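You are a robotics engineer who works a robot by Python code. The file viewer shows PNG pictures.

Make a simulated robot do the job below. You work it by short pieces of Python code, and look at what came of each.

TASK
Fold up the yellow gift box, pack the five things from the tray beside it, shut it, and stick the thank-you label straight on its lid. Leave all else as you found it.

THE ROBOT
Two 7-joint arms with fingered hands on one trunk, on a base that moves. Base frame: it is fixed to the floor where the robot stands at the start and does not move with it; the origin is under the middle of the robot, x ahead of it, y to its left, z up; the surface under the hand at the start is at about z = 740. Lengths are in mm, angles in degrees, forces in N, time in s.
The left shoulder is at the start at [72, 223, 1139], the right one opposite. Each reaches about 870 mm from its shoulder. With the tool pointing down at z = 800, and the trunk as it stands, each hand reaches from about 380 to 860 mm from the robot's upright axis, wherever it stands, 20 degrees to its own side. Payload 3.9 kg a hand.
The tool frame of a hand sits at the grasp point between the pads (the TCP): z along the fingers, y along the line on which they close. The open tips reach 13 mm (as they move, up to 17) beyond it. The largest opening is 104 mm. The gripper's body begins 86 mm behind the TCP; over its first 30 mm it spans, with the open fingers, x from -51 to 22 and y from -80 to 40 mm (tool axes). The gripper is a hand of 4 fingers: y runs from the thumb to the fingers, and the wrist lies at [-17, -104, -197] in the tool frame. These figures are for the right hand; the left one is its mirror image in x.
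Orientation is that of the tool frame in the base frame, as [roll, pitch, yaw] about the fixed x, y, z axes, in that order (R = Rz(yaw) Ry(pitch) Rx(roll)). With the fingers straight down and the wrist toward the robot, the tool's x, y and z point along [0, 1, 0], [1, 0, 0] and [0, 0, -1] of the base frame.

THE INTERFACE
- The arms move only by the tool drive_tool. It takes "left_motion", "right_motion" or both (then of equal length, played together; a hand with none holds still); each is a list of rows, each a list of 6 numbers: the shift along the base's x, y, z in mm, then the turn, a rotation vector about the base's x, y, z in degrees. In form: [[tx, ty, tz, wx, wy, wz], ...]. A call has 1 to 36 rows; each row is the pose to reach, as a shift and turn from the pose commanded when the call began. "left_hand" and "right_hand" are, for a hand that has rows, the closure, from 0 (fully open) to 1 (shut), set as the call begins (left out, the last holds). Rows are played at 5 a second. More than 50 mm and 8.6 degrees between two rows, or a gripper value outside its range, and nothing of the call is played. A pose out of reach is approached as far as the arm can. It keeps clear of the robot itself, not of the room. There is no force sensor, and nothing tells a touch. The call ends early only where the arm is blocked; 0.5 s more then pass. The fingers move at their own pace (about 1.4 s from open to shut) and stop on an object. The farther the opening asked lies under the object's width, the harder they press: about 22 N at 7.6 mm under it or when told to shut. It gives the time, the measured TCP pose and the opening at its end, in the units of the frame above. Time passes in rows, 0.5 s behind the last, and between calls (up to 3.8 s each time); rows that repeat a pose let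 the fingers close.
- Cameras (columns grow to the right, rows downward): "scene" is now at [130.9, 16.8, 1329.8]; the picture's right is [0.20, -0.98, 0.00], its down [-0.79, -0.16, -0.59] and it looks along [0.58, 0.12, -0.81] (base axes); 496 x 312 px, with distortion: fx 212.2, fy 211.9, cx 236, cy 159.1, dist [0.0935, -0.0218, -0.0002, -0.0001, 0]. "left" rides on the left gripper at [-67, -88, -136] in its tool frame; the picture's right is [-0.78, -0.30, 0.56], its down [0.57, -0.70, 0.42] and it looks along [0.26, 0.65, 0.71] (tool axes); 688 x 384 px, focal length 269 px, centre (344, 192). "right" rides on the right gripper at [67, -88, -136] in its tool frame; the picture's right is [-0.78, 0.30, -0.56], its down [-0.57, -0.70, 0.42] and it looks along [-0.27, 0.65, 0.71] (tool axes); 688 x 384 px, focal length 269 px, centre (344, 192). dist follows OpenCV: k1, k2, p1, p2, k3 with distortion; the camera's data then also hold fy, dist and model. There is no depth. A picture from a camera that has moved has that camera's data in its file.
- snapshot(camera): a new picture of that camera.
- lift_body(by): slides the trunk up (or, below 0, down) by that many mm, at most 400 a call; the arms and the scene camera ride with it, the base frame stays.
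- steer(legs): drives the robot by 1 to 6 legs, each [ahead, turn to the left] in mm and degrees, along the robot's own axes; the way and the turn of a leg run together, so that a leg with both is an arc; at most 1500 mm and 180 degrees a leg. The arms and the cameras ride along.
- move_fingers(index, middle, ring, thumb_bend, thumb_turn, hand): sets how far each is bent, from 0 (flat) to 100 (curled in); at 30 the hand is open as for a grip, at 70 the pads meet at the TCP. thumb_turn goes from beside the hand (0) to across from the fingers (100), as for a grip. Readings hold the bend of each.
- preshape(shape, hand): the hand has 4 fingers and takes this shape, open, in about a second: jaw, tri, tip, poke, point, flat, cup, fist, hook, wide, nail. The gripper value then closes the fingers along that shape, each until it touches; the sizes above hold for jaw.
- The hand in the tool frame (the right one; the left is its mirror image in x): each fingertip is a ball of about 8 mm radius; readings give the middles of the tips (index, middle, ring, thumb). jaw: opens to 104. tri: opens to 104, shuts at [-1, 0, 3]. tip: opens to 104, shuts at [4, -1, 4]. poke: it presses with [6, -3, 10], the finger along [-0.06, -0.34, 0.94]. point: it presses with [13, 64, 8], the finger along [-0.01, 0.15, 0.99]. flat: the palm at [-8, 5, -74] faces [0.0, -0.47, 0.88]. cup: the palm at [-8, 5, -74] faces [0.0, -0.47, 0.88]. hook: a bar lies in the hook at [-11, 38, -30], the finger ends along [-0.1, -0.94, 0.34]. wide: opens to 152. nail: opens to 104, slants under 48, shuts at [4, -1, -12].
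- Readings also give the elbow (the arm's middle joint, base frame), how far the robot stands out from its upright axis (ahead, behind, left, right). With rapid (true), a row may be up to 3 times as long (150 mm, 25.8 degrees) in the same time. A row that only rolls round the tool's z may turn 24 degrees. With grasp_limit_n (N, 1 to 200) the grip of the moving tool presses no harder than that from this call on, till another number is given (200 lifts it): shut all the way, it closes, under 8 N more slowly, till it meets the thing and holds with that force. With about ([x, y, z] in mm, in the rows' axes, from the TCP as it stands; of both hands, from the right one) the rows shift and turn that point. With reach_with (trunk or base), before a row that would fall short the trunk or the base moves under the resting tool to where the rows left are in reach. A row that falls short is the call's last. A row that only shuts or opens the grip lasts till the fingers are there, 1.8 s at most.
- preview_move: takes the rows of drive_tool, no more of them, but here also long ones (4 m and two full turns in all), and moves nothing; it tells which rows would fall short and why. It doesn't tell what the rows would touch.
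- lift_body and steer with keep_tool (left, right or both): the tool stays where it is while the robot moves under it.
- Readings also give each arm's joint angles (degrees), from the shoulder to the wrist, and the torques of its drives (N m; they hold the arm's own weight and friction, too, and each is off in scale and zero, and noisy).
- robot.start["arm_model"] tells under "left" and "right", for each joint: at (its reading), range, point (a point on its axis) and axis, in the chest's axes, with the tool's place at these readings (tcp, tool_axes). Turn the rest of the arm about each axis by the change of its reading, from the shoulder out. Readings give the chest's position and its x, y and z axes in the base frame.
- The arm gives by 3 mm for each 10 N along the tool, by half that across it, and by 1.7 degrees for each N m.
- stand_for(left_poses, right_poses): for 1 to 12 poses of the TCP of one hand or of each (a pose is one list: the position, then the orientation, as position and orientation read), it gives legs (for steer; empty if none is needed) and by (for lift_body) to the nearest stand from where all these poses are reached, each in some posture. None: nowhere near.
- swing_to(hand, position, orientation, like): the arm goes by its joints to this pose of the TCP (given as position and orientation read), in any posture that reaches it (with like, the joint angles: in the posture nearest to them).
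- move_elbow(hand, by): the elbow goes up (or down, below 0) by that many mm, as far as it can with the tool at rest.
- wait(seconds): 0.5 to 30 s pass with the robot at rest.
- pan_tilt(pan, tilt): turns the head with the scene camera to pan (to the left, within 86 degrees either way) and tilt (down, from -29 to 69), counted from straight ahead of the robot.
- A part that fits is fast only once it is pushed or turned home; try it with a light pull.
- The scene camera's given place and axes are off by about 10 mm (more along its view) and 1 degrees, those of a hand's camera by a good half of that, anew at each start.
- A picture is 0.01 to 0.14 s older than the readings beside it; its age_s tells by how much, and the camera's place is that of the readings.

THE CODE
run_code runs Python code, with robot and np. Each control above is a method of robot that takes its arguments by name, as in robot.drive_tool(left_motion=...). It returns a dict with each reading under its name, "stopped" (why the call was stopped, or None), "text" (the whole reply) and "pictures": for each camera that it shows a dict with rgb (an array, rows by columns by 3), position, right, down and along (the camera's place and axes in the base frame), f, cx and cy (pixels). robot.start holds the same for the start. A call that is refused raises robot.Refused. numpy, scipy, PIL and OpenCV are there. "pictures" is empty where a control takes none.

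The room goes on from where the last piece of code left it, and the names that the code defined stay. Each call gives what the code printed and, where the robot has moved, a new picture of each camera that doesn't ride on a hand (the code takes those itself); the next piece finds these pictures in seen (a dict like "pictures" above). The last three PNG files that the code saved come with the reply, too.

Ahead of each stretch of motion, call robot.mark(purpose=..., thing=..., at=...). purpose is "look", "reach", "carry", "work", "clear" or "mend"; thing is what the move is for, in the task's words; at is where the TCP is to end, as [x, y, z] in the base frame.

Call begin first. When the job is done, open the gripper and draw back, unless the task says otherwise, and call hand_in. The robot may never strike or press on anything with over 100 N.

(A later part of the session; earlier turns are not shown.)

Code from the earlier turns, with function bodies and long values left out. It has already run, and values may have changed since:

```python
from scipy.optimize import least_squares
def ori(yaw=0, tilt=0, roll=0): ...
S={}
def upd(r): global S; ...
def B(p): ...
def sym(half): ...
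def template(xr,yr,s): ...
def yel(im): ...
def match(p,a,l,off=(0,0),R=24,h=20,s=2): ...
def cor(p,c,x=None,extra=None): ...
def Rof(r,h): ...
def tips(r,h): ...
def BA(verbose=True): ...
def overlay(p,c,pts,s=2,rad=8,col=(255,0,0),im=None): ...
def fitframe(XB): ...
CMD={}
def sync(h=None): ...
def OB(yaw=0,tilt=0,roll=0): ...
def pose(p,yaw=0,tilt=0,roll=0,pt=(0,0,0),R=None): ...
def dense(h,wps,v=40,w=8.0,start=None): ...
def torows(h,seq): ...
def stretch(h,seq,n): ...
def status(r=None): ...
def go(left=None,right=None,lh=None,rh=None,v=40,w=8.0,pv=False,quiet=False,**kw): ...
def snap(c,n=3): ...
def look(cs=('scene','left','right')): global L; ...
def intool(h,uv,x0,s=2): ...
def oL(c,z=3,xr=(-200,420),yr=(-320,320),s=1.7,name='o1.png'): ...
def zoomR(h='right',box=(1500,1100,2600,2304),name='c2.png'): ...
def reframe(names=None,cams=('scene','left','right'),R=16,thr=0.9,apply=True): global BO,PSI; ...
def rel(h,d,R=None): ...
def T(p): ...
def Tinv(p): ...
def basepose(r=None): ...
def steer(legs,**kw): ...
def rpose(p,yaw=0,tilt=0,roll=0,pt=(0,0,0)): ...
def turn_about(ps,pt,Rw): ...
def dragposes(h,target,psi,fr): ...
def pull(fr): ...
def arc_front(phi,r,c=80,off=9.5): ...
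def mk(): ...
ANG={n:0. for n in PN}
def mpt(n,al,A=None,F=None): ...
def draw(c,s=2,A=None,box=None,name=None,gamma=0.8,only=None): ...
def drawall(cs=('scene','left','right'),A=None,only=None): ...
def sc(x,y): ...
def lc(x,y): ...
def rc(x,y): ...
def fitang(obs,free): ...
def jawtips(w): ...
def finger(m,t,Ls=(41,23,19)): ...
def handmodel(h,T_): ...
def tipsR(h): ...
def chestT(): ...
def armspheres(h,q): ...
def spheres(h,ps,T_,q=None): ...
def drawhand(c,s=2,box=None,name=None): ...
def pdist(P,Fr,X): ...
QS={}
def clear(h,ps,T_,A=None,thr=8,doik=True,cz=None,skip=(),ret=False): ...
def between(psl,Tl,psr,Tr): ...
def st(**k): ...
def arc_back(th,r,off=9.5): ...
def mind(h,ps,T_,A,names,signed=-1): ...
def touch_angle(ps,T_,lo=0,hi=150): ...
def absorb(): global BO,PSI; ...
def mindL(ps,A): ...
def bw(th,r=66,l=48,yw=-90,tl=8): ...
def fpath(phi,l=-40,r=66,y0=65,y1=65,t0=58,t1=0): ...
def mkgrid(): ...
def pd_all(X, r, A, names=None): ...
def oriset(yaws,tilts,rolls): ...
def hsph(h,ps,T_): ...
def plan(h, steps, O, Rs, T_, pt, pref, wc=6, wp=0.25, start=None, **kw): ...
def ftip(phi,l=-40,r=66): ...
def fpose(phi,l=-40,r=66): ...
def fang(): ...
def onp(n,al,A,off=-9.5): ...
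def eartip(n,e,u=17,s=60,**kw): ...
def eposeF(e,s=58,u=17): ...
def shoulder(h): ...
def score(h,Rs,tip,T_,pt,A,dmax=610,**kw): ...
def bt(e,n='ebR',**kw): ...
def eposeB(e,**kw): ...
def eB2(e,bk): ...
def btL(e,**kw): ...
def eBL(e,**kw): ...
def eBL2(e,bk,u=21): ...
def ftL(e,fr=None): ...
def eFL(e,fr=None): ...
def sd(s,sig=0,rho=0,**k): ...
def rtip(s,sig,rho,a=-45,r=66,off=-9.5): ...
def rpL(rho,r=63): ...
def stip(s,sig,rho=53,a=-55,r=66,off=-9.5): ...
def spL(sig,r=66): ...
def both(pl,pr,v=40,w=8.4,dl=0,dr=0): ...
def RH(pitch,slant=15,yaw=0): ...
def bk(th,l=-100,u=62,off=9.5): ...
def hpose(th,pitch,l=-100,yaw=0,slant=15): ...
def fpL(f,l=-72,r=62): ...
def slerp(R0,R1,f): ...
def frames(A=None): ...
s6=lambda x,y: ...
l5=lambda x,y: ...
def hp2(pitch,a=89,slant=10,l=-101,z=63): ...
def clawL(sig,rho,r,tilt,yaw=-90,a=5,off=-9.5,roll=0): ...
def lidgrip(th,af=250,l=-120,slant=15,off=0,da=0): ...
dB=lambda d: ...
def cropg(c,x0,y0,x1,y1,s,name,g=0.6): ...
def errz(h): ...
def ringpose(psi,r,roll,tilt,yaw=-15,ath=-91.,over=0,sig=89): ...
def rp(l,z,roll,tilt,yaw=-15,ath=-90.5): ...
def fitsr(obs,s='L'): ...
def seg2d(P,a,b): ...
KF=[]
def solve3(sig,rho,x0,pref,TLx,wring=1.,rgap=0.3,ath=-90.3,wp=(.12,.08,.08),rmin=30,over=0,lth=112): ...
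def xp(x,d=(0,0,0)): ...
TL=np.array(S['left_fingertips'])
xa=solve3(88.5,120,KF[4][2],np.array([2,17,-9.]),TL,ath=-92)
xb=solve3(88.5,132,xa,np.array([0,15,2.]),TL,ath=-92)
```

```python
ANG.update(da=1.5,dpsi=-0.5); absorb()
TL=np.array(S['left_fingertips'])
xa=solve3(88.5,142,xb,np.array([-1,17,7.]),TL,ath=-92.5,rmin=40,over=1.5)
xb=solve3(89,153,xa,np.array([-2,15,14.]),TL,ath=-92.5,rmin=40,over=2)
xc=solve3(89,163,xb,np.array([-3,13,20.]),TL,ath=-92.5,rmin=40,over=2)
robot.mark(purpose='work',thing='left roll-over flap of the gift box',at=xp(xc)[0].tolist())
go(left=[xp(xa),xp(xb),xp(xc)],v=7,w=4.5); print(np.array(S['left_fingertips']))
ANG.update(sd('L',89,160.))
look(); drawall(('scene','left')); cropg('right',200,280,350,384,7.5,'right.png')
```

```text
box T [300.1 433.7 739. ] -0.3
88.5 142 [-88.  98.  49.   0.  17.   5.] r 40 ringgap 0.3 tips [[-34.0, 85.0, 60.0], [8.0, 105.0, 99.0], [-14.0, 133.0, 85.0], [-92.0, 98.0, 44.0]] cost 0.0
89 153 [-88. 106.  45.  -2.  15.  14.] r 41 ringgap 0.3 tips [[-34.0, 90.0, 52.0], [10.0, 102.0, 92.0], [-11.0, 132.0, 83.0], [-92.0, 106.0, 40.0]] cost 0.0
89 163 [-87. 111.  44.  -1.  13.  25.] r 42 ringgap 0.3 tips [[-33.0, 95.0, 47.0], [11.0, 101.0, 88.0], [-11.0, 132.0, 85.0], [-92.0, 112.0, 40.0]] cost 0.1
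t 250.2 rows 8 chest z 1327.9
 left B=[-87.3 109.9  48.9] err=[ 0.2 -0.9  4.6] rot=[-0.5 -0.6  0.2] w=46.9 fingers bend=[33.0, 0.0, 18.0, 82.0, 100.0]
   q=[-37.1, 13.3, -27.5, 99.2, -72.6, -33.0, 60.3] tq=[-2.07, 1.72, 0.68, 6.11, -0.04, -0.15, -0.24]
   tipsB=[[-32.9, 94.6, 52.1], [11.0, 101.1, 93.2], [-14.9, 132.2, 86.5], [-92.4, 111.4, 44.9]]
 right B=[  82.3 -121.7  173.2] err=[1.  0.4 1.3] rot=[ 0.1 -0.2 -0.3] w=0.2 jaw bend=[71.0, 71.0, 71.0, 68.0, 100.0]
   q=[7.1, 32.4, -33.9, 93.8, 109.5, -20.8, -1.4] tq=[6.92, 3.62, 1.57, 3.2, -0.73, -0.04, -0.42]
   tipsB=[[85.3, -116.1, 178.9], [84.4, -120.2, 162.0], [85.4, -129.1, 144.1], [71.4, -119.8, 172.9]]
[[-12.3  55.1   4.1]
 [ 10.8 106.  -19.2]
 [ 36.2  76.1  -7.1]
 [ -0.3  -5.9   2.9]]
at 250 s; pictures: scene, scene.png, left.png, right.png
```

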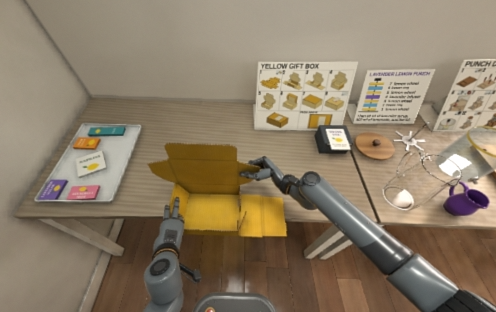

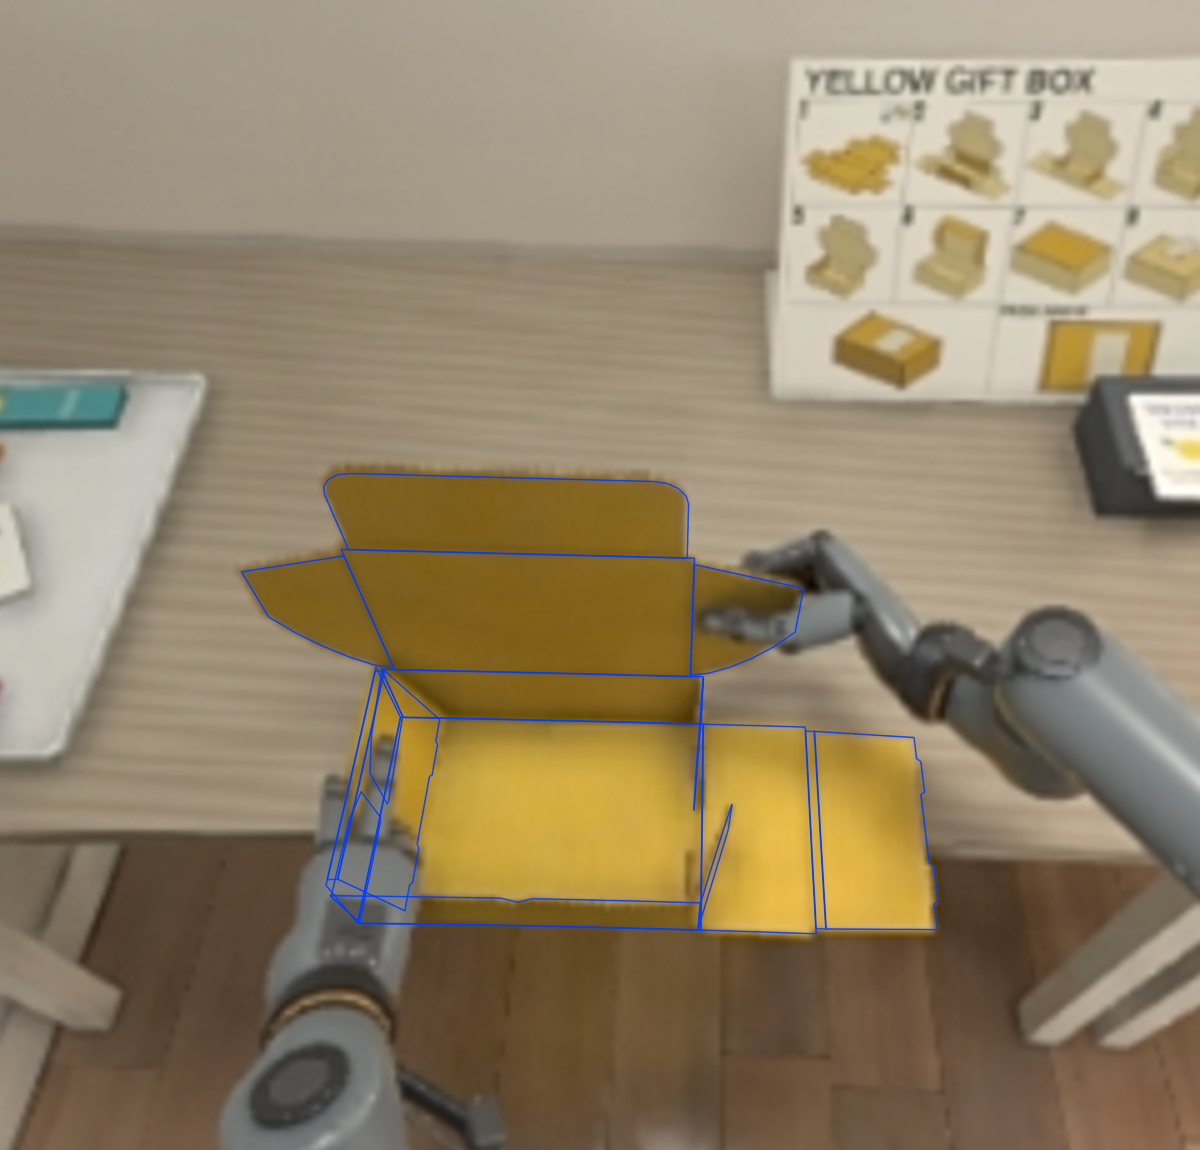

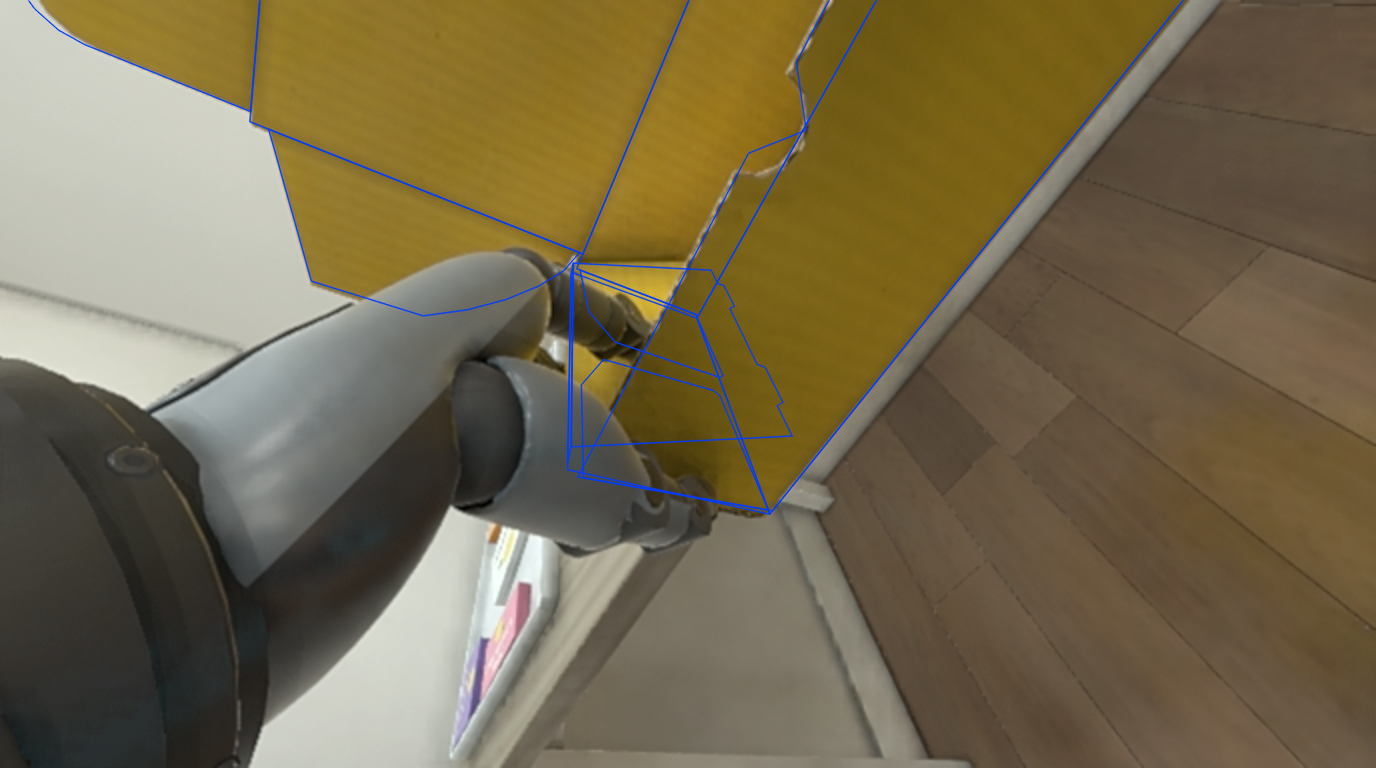

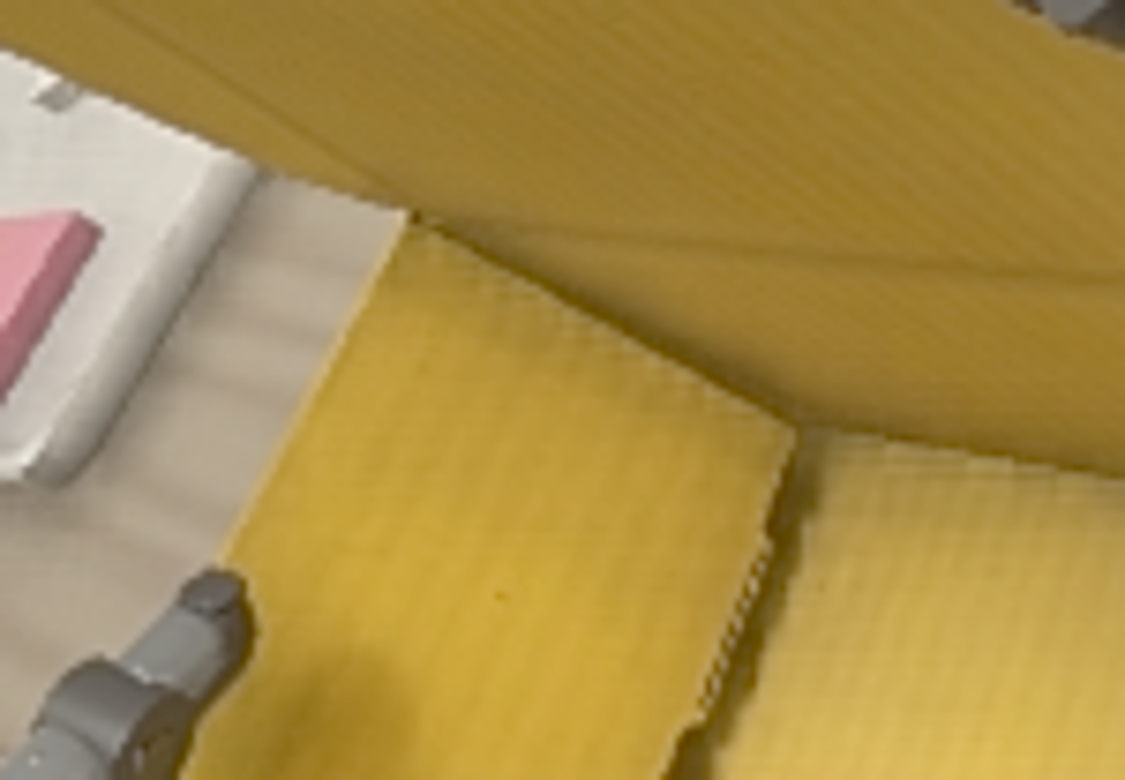

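```python
fitsr([(('right',(200+797/7.5,280+428/7.5)),'roL',(73,286)),(sc(445,718),'roL',(73,286)),(('right',(200+412/7.5,280+212/7.5)),'sideL',(79,201)),(sc(376,672),'sideL',(79,201))])
TL=np.array(S['left_fingertips']); cur=(np.array(S['left_position']),Rof(S,'left'))
ANG['front']=87.
print(clear('left',cur,TL*[-1,1,1],thr=9))
xd=solve3(89,170,xc,np.array([-3,11,28.]),TL,ath=-92.5,rmin=41,over=2,lth=113)
xe=solve3(89.5,177,xd,np.array([-3,9,35.]),TL,ath=-92.5,rmin=41,over=2.5,lth=113)
xf=solve3(90,180,xe,np.array([-3,7,42.]),TL,ath=-92.5,rmin=42,over=4,lth=113)
for x,r_ in ((xd,170),(xe,177),(xf,180)): print(clear('left',xp(x),TL*[-1,1,1],sd('L',89.5,r_),thr=7),QS['left'].round())
go(left=[xp(xd),xp(xe),xp(xf)],pv=True);
```

```text
[ 87.3 156.4] [ 0.4  0.4 -0.2 -0.1  0.1 -0.3 -0.7 -1.1]
ik0 el99 w-29 front-thumbT:1 efL+thumbT:3 sideL-ringT:-1 sideL+ringM:7 brL-ringT:-1 brL-ringM:6 roL-indexT:-3 roL+ringT:4
89 170 [-87. 111.  46.   4.  14.  36.] r 40 ringgap 0.2 tips [[-32.0, 100.0, 46.0], [12.0, 102.0, 87.0], [-16.0, 131.0, 87.0], [-92.0, 113.0, 42.0]] cost 0.8
89.5 177 [-87. 111.  52.   6.   9.  51.] r 39 ringgap 0.2 tips [[-31.0, 105.0, 45.0], [16.0, 100.0, 82.0], [-14.0, 126.0, 92.0], [-92.0, 113.0, 49.0]] cost 1.9
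90 180 [-87. 111.  56.   2.   2.  58.] r 38 ringgap 0.1 tips [[-31.0, 108.0, 45.0], [19.0, 101.0, 78.0], [-11.0, 124.0, 92.0], [-92.0, 113.0, 54.0]] cost 4.3
ik0 el93 w-42 front-thumbT:1 efL+thumbT:3 sideL-ringT:1 sideL+thumbT:6 brL-ringT:1 brL-middleT:4 roL-indexT:-2 roL-middleT:4 [-36.   5. -27.  93. -86. -42.  60.]
ik0 el85 w-55 front-thumbT:1 efL+thumbT:2 efL+indexT:3 sideL-ringT:0 sideL+thumbT:6 brL-ringT:0 brL+middleT:5 roL-indexT:-2 roL+ringT:4 [-31.  -2. -27.  85. -93. -55.  52.]
ik0 el81 w-60 front-thumbT:1 front+palm:5 efL+indexT:1 efL+thumbT:2 sideL-ringT:-0 sideL+indexT:4 brL-ringT:-0 brL+middleT:5 roL-indexT:-3 roL+ringT:4 [-29.  -6. -26.  81. -95. -60.  46.]
5 rows: every row is in reach
left fingertips at the last pose, as now bent (base frame): [[351.0, 493.0, 785.0], [399.0, 478.0, 818.0], [373.0, 506.0, 832.0], [291.0, 508.0, 795.0]]
at 250 s; pictures: scene
```

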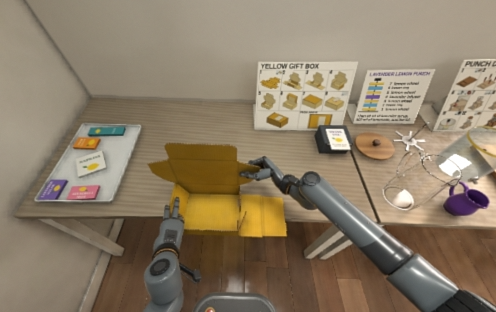

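```python
robot.mark(purpose='work',thing='left roll-over flap of the gift box, tabs into the slots',at=xp(xe)[0].tolist())
go(left=[xp(xd),xp(xe)],v=7,w=5); print(np.array(S['left_fingertips']))
ANG.update(sd('L',89.5,177.))
look(); drawall(('scene','left')); cropg('right',200,280,350,384,7.5,'right.png')
```

```text
t 252.0 rows 7 chest z 1327.5
 left B=[-85.7 108.6  53.6] err=[ 1.2 -2.4  2. ] rot=[-0.  -0.1 -0.6] w=48.2 fingers bend=[32.0, 0.0, 16.0, 84.0, 100.0]
   q=[-24.5, 9.7, -38.4, 86.2, -78.9, -66.6, 52.3] tq=[0.4, 0.33, 2.26, 6.52, -0.52, -1.27, -0.09]
   tipsB=[[-28.2, 102.3, 47.9], [17.4, 96.8, 84.5], [-11.4, 122.7, 95.1], [-91.0, 110.5, 50.2]]
 right B=[  82.6 -122.1  174. ] err=[ 1.4 -0.   2.1] rot=[ 0.1 -0.2 -0.3] w=0.2 jaw bend=[71.0, 71.0, 71.0, 68.0, 100.0]
   q=[7.1, 32.5, -34.0, 93.9, 109.4, -20.7, -1.2] tq=[6.54, 2.94, 1.95, 2.41, -0.64, -0.12, -0.51]
   tipsB=[[85.7, -116.5, 179.7], [84.8, -120.7, 162.8], [85.8, -129.5, 144.9], [71.8, -120.2, 173.7]]
[[-11.6  56.8   3.8]
 [ 10.8 106.  -19.2]
 [ 36.9  77.5  -8.2]
 [ -1.1  -5.7   3.1]]
at 252 s; pictures: scene, scene.png, left.png, right.png
```

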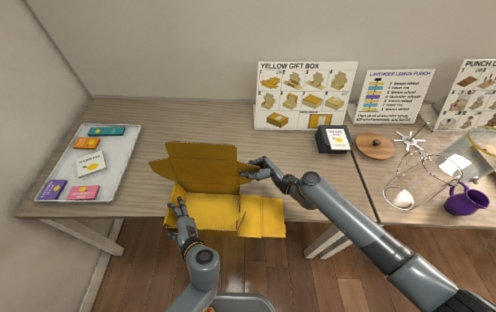

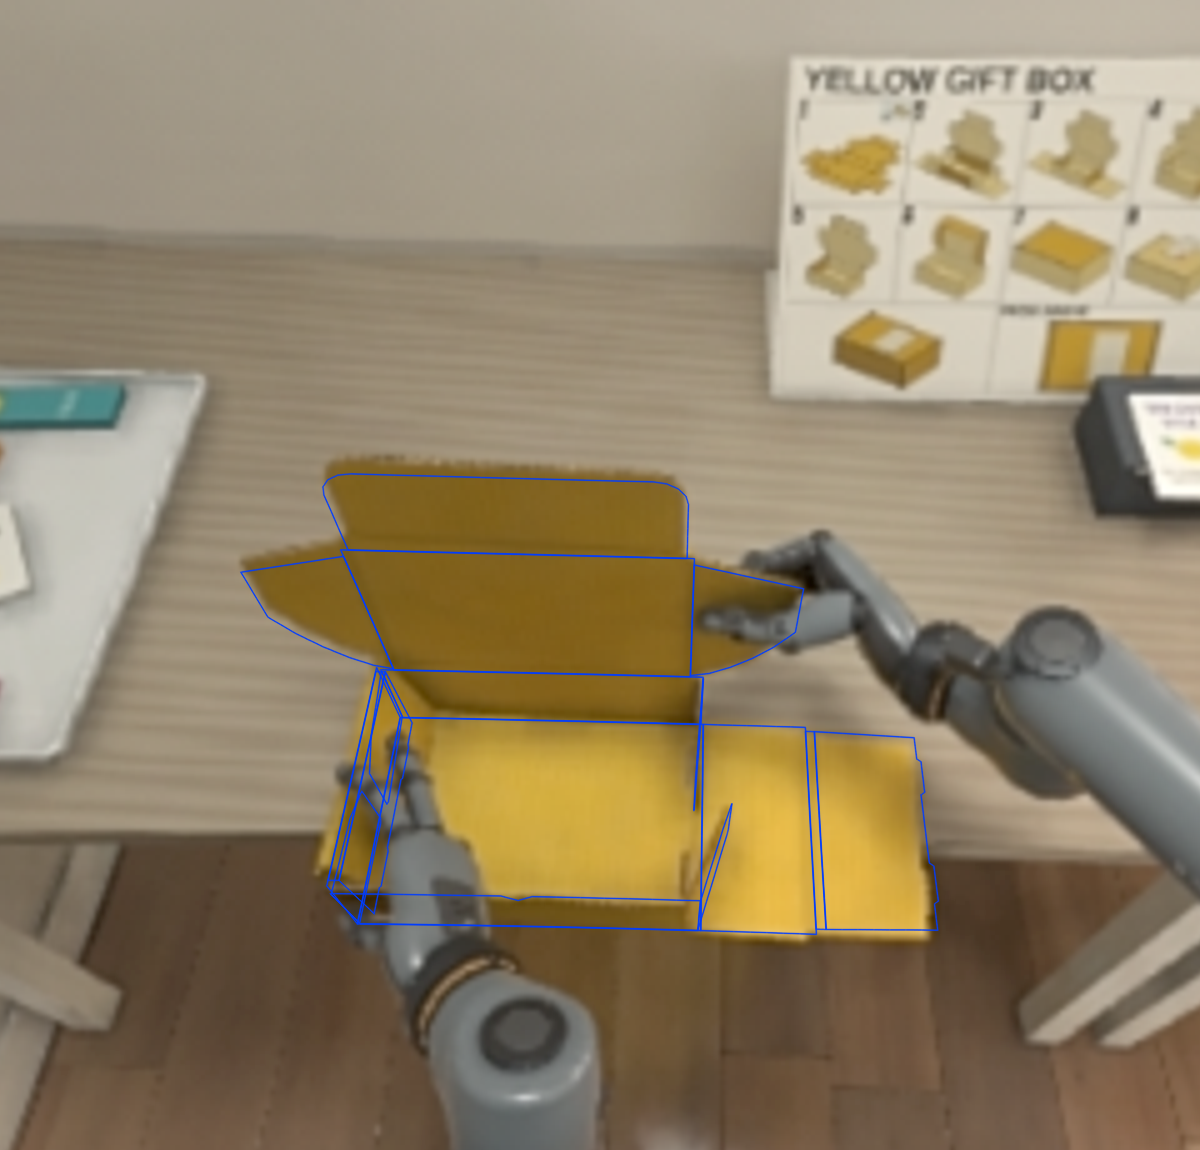

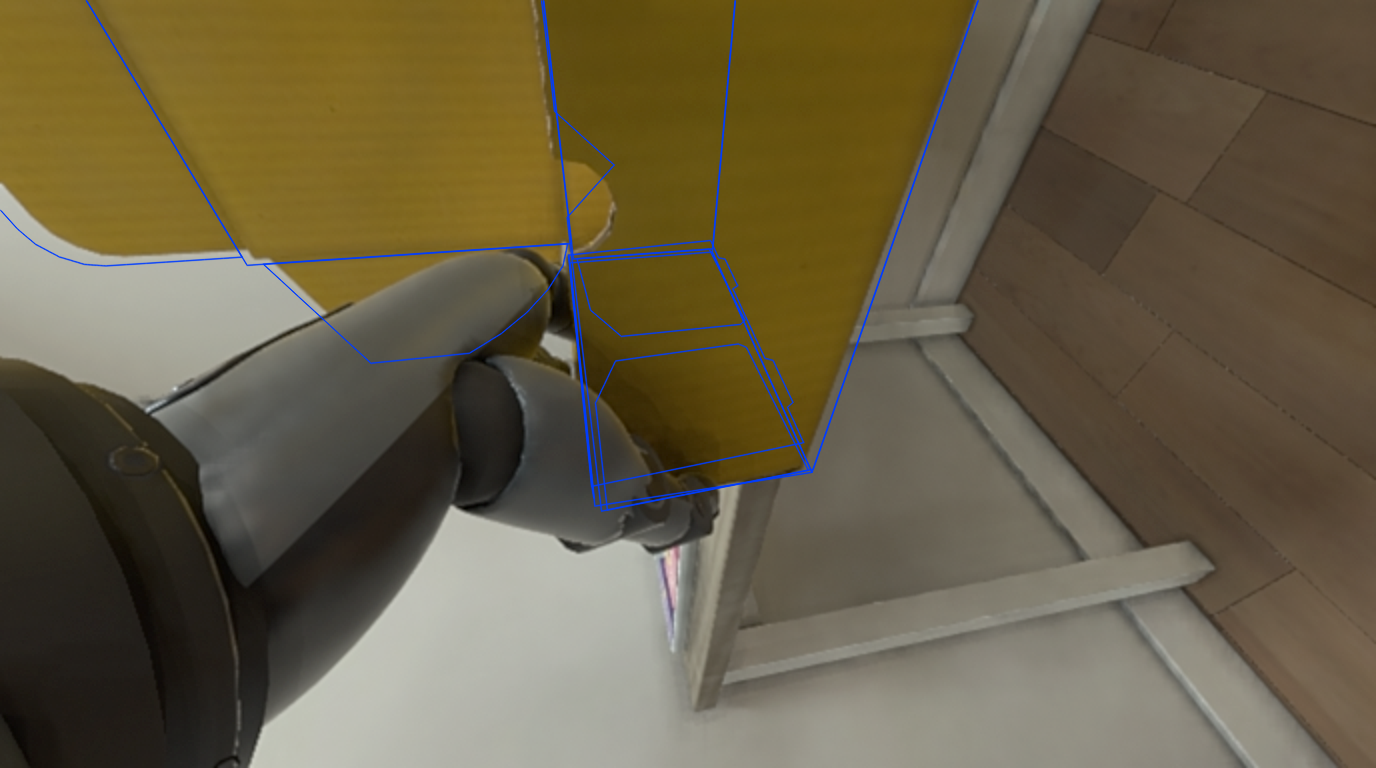

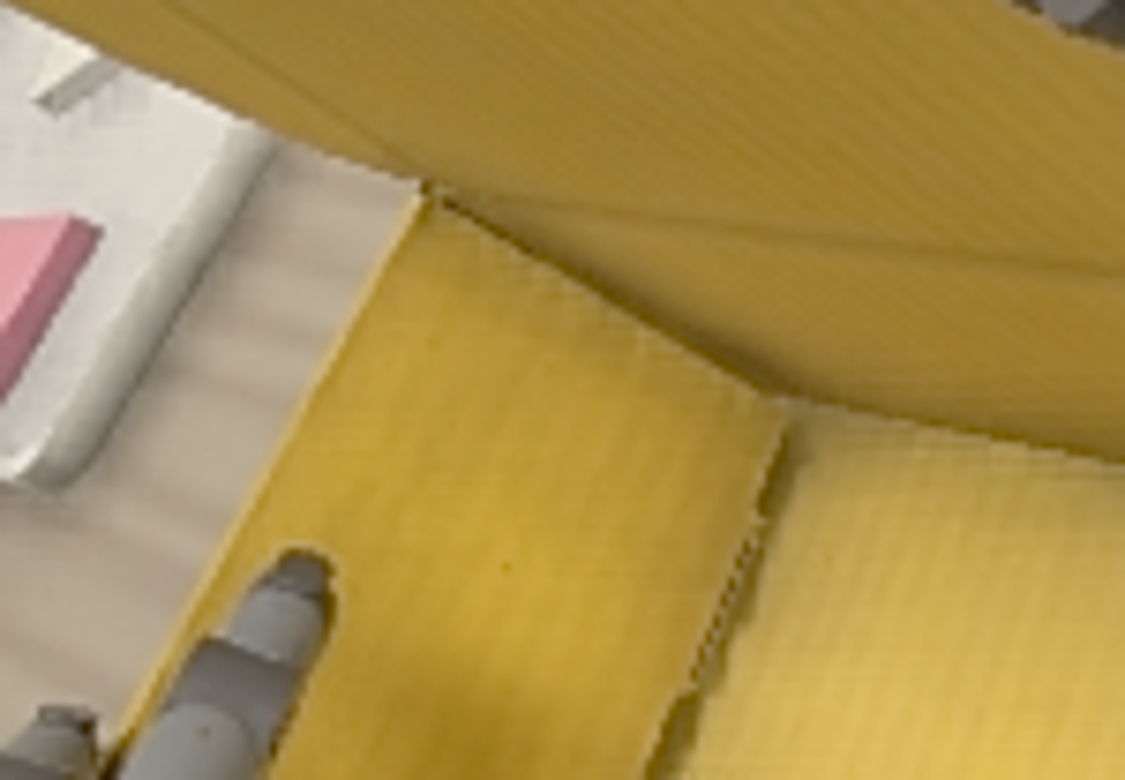

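```python
ANG.update(sd('L',87,160.))
rz=lambda x,y:('right',(200+x/7.5,280+y/7.5))
fitang([(lc(803,470),'floor',(-79,120)),(lc(556,158),'front',(-158,-10)),(lc(576,254),'front',(-158,10)),(lc(249,250),'lid',(312,108.5)),
 (sc(930,939),'roR',(-73,-286)),(sc(808,940),'sideR',(-79,-201)),(sc(912,742),'roR',(73,-286)),(sc(694,908),'front',(-158,-118)),(sc(244,563),'dustL',(281,179)),(sc(317,872),'sideL',(-79,201)),(sc(433,712),'roL',(73,286)),
 (rz(785,418),'roL',(73,286)),(rz(424,183),'sideL',(79,201))],['da','dl','dpsi','front','back','sideL','roL','droll','dz'])
print(mpt('floor',(79,-119)))
absorb(); status(); drawall()
```

```text
{'da': 1.2, 'dl': 2.8, 'dpsi': -1.8, 'front': 81.7, 'back': 89.1, 'sideL': 88.2, 'roL': 84.2, 'droll': 0.2, 'dz': 0.6} res px [-0.8  0.1  2.  -1.1 -2.4  0.6  0.9  1.2  0.2  0.4  0.1  0.3  0.4  0.9
 -0.5  1.6  0.4 -1.5  0.   1.  -0.1  0.6  0.2 -0.6  0.  -0.1]
[  77.04647177 -119.55281204    1.62697934]
box T [301.3 436.5 739. ] -2.1
 left B=[-90.1 103.   53.6] err=[ 1.3 -2.4  2. ] rot=[-0.  -0.1 -0.6] w=48.2 fingers bend=[32.0, 0.0, 16.0, 84.0, 100.0]
   q=[-24.5, 9.7, -38.4, 86.2, -78.9, -66.6, 52.3] tq=[0.4, 0.33, 2.26, 6.52, -0.52, -1.27, -0.09]
   tipsB=[[-32.4, 98.5, 47.9], [13.3, 94.5, 84.5], [-16.3, 119.5, 95.1], [-95.5, 104.8, 50.2]]
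 right B=[  85.3 -122.3  174. ] err=[1.4 0.  2.1] rot=[ 0.1 -0.1 -0.3] w=0.2 jaw bend=[71.0, 71.0, 71.0, 68.0, 100.0]
   q=[7.1, 32.5, -34.0, 93.9, 109.4, -20.7, -1.2] tq=[6.54, 2.94, 1.95, 2.41, -0.64, -0.12, -0.51]
   tipsB=[[88.2, -116.7, 179.7], [87.4, -120.8, 162.8], [88.7, -129.7, 144.9], [74.4, -120.8, 173.7]]
at 252 s; pictures: scene.png, left.png, right.png
```

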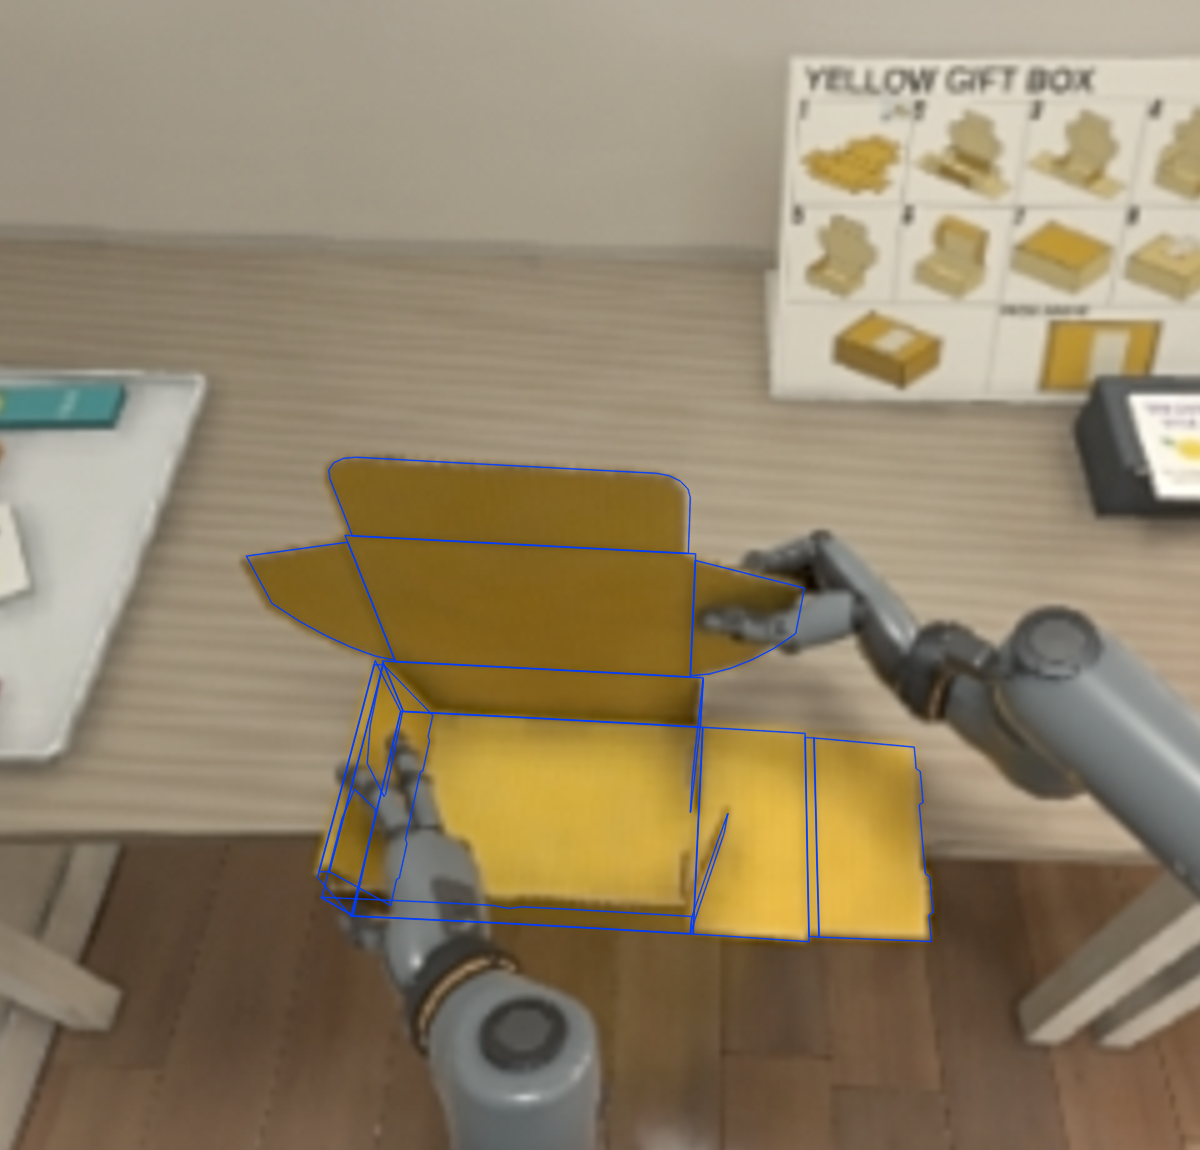

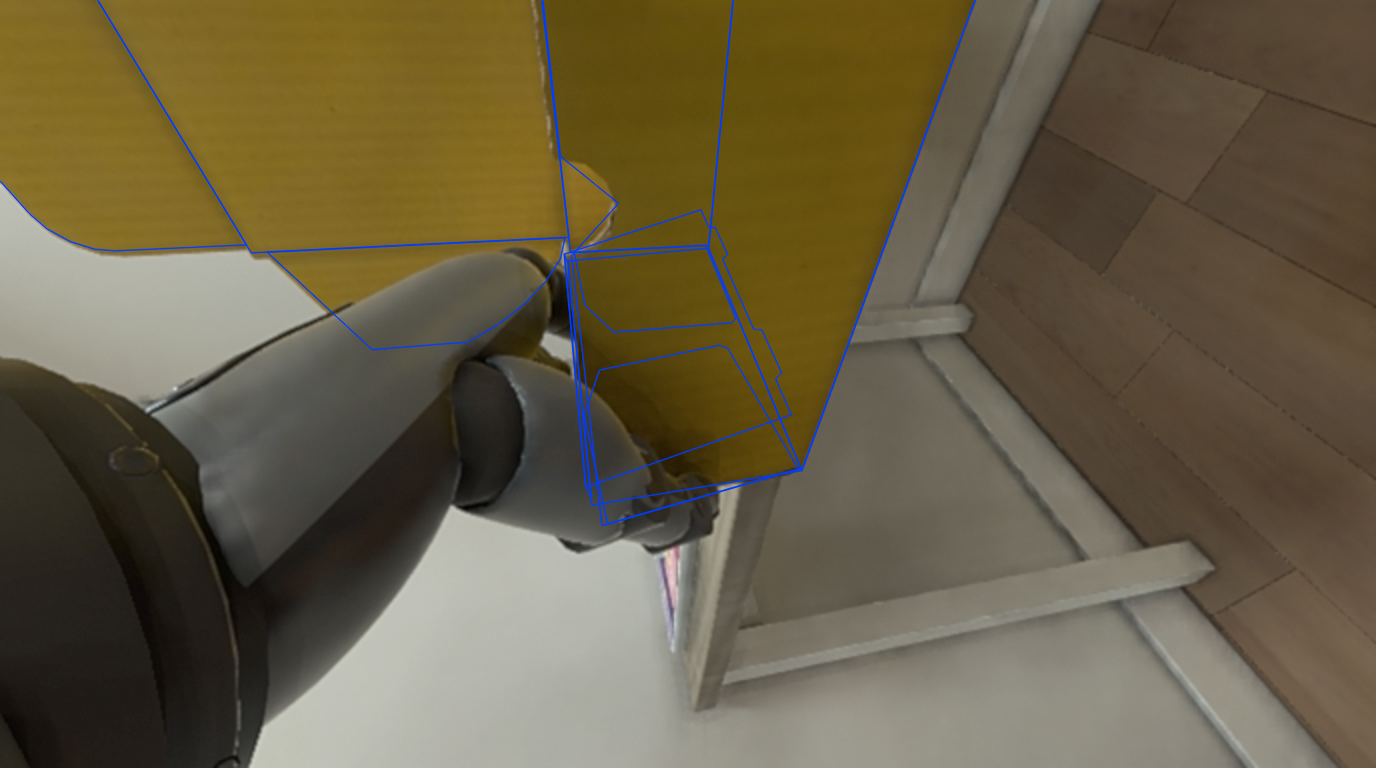

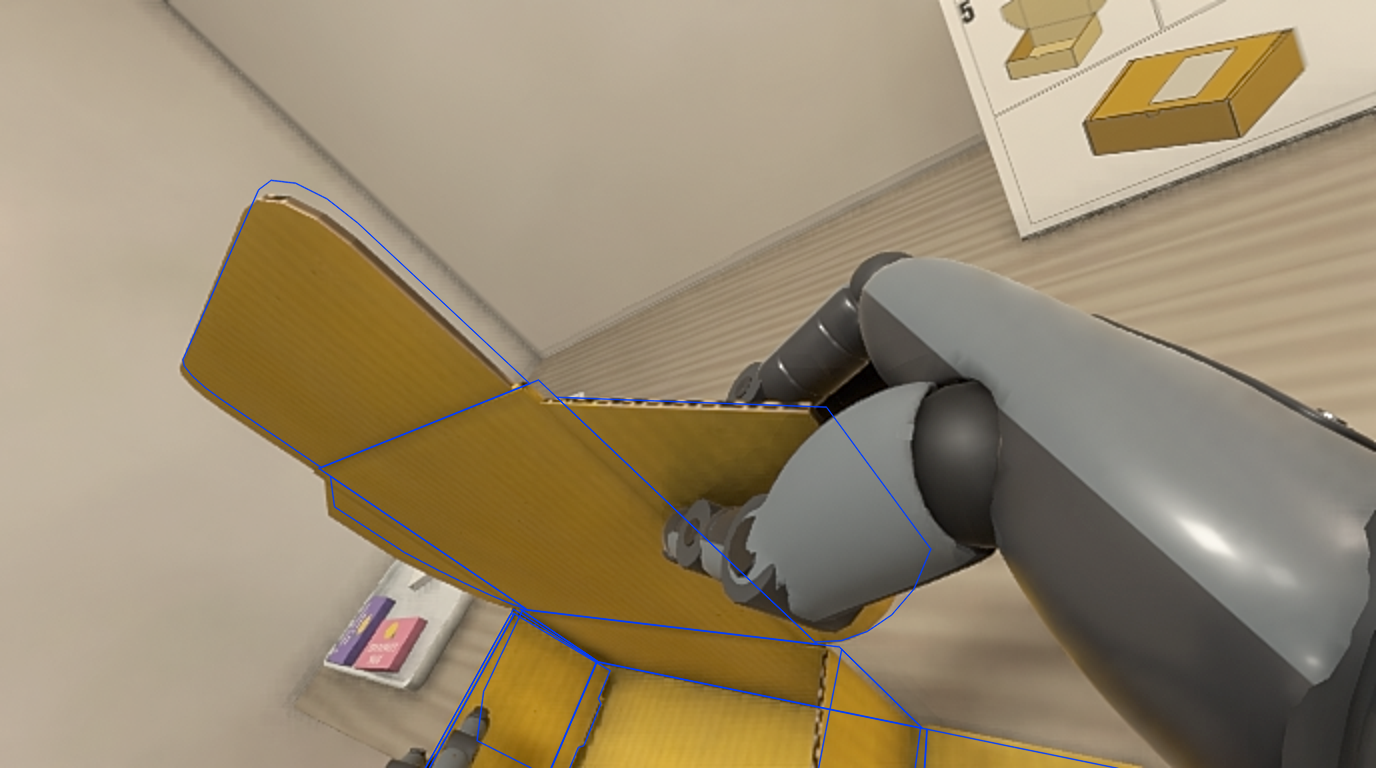

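```python
ANG.update(droll=0.,dz=0.,front=84.); TL=np.array(S['left_fingertips'])
def solvet(x0,tg,wp=.05):
    def f(x):
        P=TL@ori(*x[3:]).T+x[:3]; out=[(x[3:]-x0[3:])*wp]
        for i,t,w in tg: out.append((P[i]-np.array(t))*np.array(w))
        return np.concatenate(out)
    s=least_squares(f,x0); print(s.x.round(1),(TL@ori(*s.x[3:]).T+s.x[:3]).round(1).tolist()); return s.x
xg=solvet(xe,[(0,(-35,106,44),(2,2,1)),(3,(-95,111,47),(2,.5,.1)),(1,(0,99,84),(0,1,0)),(2,(0,126,92),(0,0,.5))])
xh=solvet(xg,[(0,(-36.5,112,42),(2,2,1)),(3,(-95,115,47),(2,.5,.1)),(1,(0,103,84),(0,1,0)),(2,(0,126,91),(0,0,.5))])
for x in (xg,xh): print(clear('left',xp(x,(1,-2,2)),TL*[-1,1,1],sd('L',89.5,178),thr=7),QS['left'].round())
print(B(CMD['left'][0]), B(TL@CMD['left'][1].T+CMD['left'][0]).round(1).tolist())
```

```text
[-89.6 108.7  62.8 -10.  -12.3  57.4] [[-34.5, 106.1, 44.5], [18.0, 98.8, 69.9], [-8.6, 121.8, 89.3], [-95.5, 110.7, 60.9]]
[-89.4 112.2  65.6 -19.8 -24.   62. ] [[-36.0, 112.1, 42.9], [18.4, 102.8, 63.1], [-6.6, 123.3, 86.9], [-95.5, 114.3, 64.4]]
ik0 el85 w-59 front-thumbT:-1 efL+thumbT:4 efL+indexT:4 sideL+ringT:-1 brL-ringT:-1 roL-indexT:-1 roL+ringT:0 [-30.  -9. -24.  85. -90. -59.  31.]
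ik0 el81 w-63 front-thumbT:-1 front-thumbB:4 efL+indexT:-2 efL+thumbT:1 ebL+middleT:7 sideL+ringT:-4 sideL+indexT:2 brL-ringT:-4 brL-ringM:7 roL-indexT:-7 roL+ringT:-1 [-27. -10. -23.  81. -92. -63.  27.]
[-91.33430127 105.43061763  51.61916885] [[-33.7, 101.6, 45.8], [12.2, 98.0, 82.3], [-17.6, 122.7, 92.9], [-96.7, 107.1, 48.3]]
at 252 s; pictures: none, as the robot has not moved
```

```python
p0,R0=CMD['left']; ps=(p0+dB((-2.5,10,-2.5)),R0)
robot.mark(purpose='work',thing='left roll-over flap of the gift box, tabs into the slots',at=ps[0].tolist())
go(left=[ps],v=3.6); print(np.array(S['left_fingertips']))
ANG.update(sd('L',89.5,179.))
look(); drawall(('scene','left')); cropg('right',200,280,350,384,7.5,'right.png')
```

```text
t 252.9 rows 3 chest z 1327.9
 left B=[-92.4 112.2  50.8] err=[ 1.5 -3.3  1.7] rot=[-0.3 -0.3 -0.8] w=51.2 fingers bend=[30.0, 0.0, 16.0, 84.0, 100.0]
   q=[-22.8, 13.8, -41.1, 86.7, -75.2, -68.6, 53.9] tq=[-1.84, 2.93, 3.44, 6.12, -0.11, -1.79, -0.15]
   tipsB=[[-32.8, 106.6, 46.3], [10.9, 103.5, 82.0], [-17.5, 129.0, 93.0], [-98.8, 114.2, 47.7]]
 right B=[  85.1 -120.3  173.4] err=[1.2 2.  1.5] rot=[ 0.2 -0.  -0.3] w=0.2 jaw bend=[71.0, 71.0, 71.0, 68.0, 100.0]
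   q=[7.1, 32.3, -34.0, 93.8, 109.5, -20.8, -1.4] tq=[6.45, 4.25, 2.73, 2.27, -0.8, 0.24, -0.43]
   tipsB=[[88.0, -114.7, 179.1], [87.2, -118.8, 162.2], [88.4, -127.6, 144.2], [74.2, -118.8, 173.1]]
[[-11.5  58.8   2.6]
 [ 10.8 106.  -19.2]
 [ 37.5  78.7  -8.2]
 [ -0.6  -6.7   3.1]]
at 253 s; pictures: scene, scene.png, left.png, right.png
```

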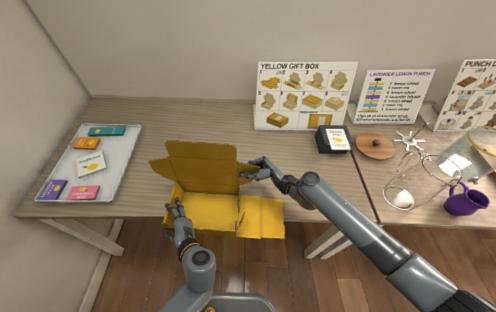

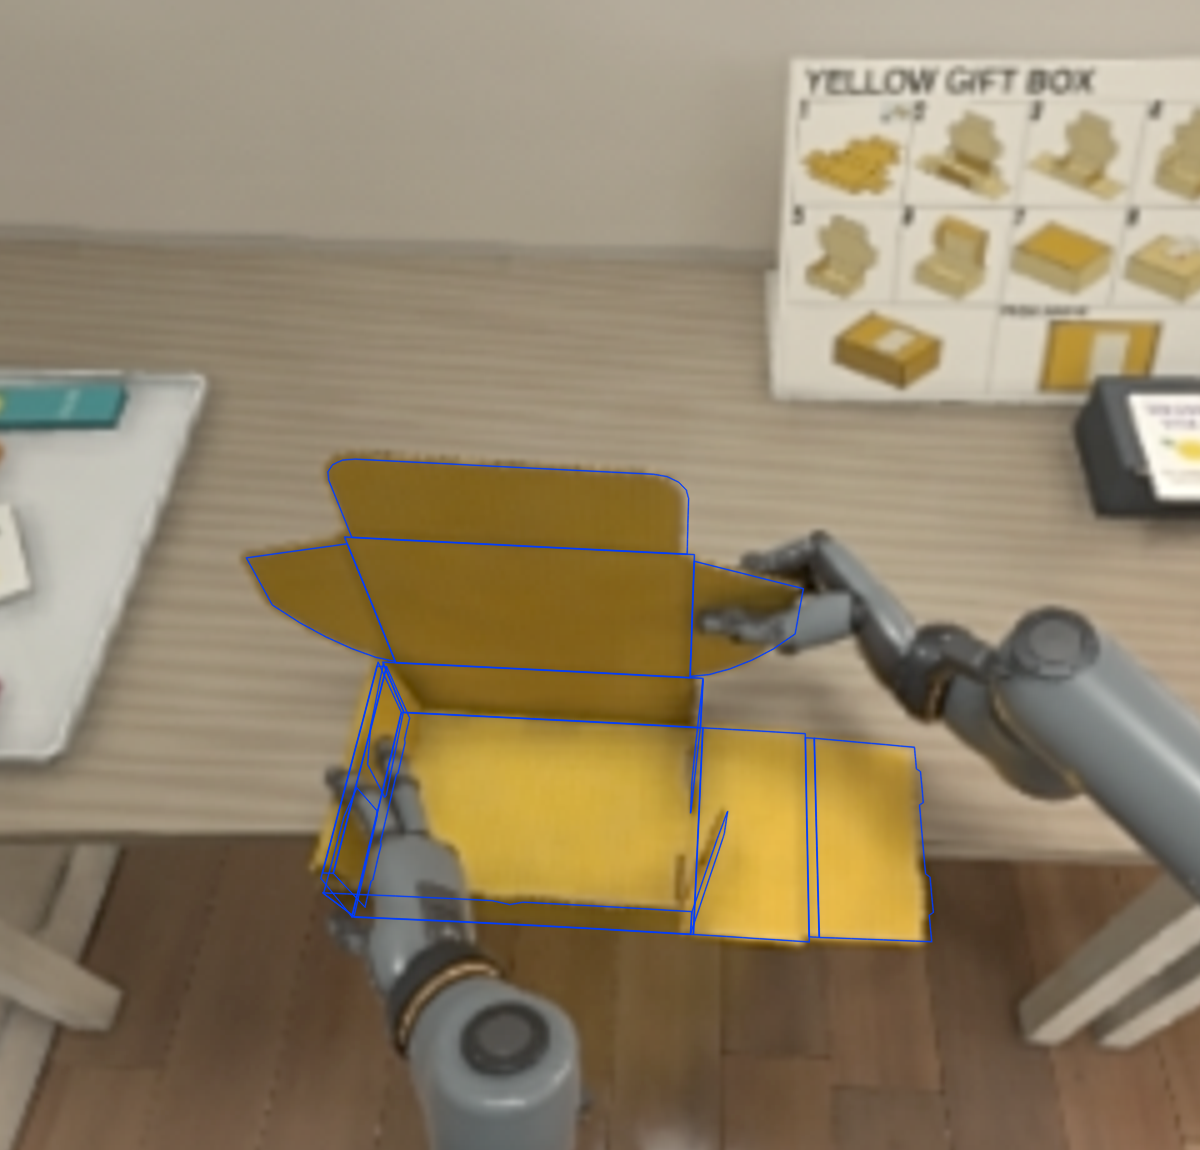

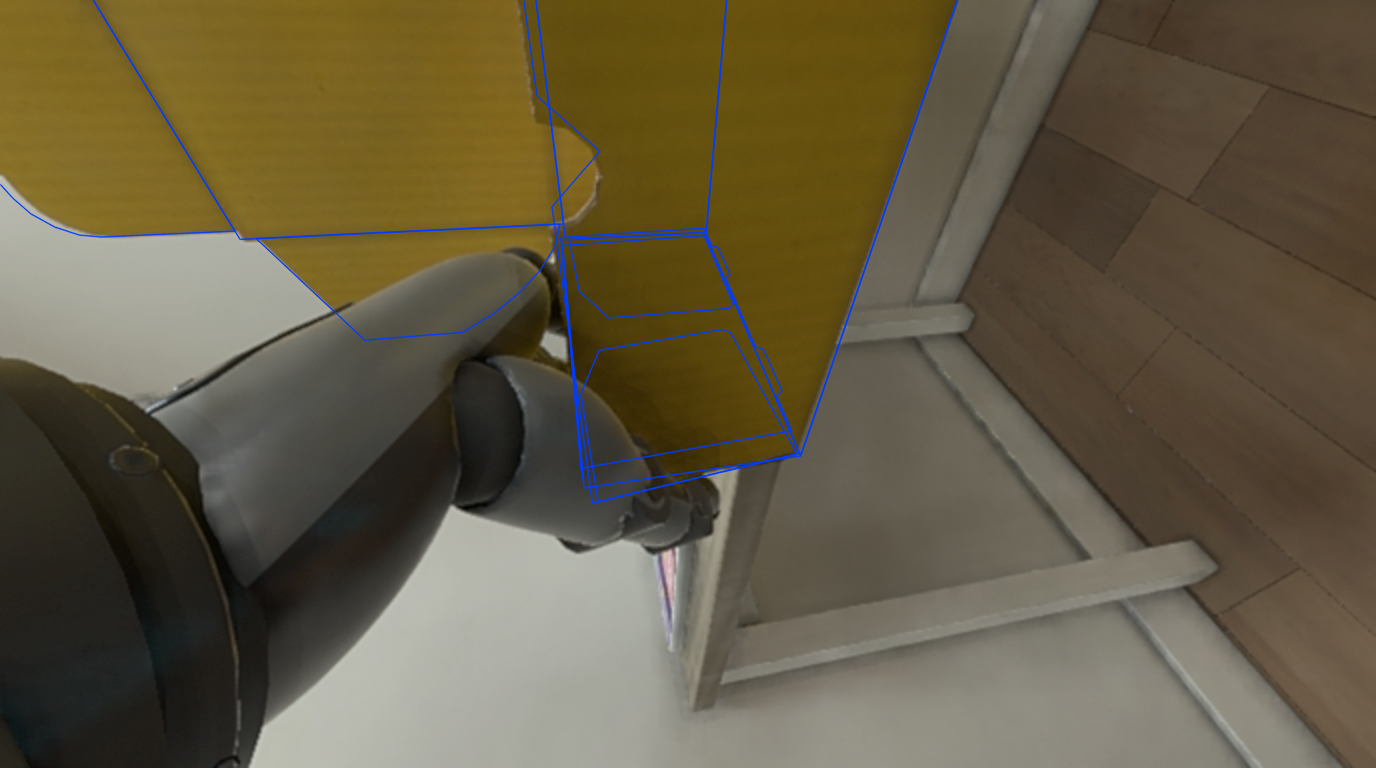

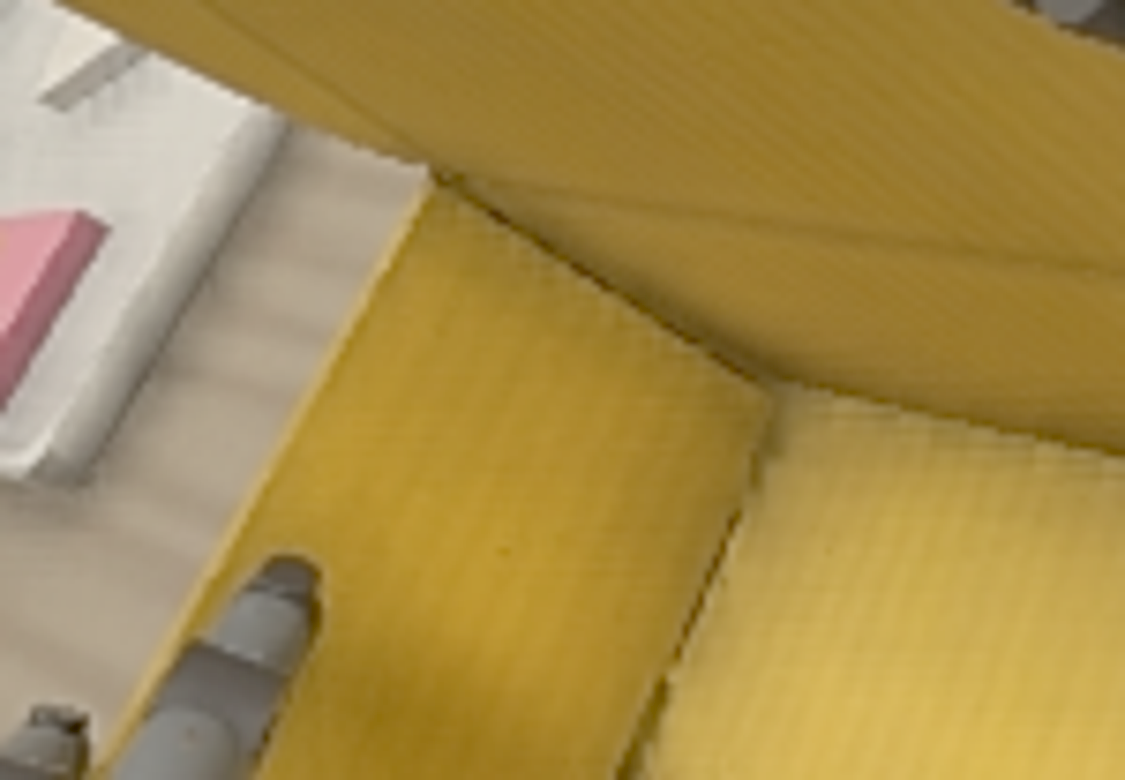

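```python
p0,R0=CMD['left']; ps=(p0+dB((-2,8,-1)),R0); q0,Q0=CMD['right']; pr=(q0+dB((0,-1,-2)),Q0)
robot.mark(purpose='work',thing='left roll-over flap of the gift box, tabs into the slots',at=ps[0].tolist())
sl,sr=both([ps],[pr],v=3,dl=1)
go(left=sl,right=sr,v=50); print(np.array(S['left_fingertips']))
look(); drawall(('scene','left')); cropg('right',200,280,350,384,7.5,'right.png')
```

```text
t 254.1 rows 4 chest z 1327.9
 left B=[-93.7 118.   50.4] err=[ 2.1 -5.4  2.3] rot=[-0.4 -0.3 -1.3] w=53.9 fingers bend=[28.0, 0.0, 16.0, 86.0, 100.0]
   q=[-23.2, 14.9, -40.8, 87.1, -75.0, -67.8, 54.4] tq=[-2.51, 4.06, 4.67, 5.03, 0.11, -2.23, -0.12]
   tipsB=[[-31.0, 110.5, 45.0], [9.5, 108.5, 81.7], [-18.7, 134.3, 92.6], [-100.1, 120.1, 47.3]]
 right B=[  85.1 -120.   173. ] err=[1.3 3.4 3.1] rot=[ 0.2 -0.1 -0.3] w=0.2 jaw bend=[70.0, 71.0, 71.0, 68.0, 100.0]
   q=[7.0, 31.9, -33.6, 93.4, 109.7, -21.3, -2.0] tq=[5.28, 5.12, 2.46, 0.21, -1.21, 0.38, -0.59]
   tipsB=[[88.1, -114.4, 178.7], [87.3, -118.5, 161.8], [88.5, -127.3, 143.9], [74.8, -118.7, 173.6]]
[[-13.4  61.9   2.3]
 [ 10.8 106.  -19.2]
 [ 37.5  78.7  -8.2]
 [ -0.6  -6.7   3.1]]
at 254 s; pictures: scene, scene.png, left.png, right.png
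```

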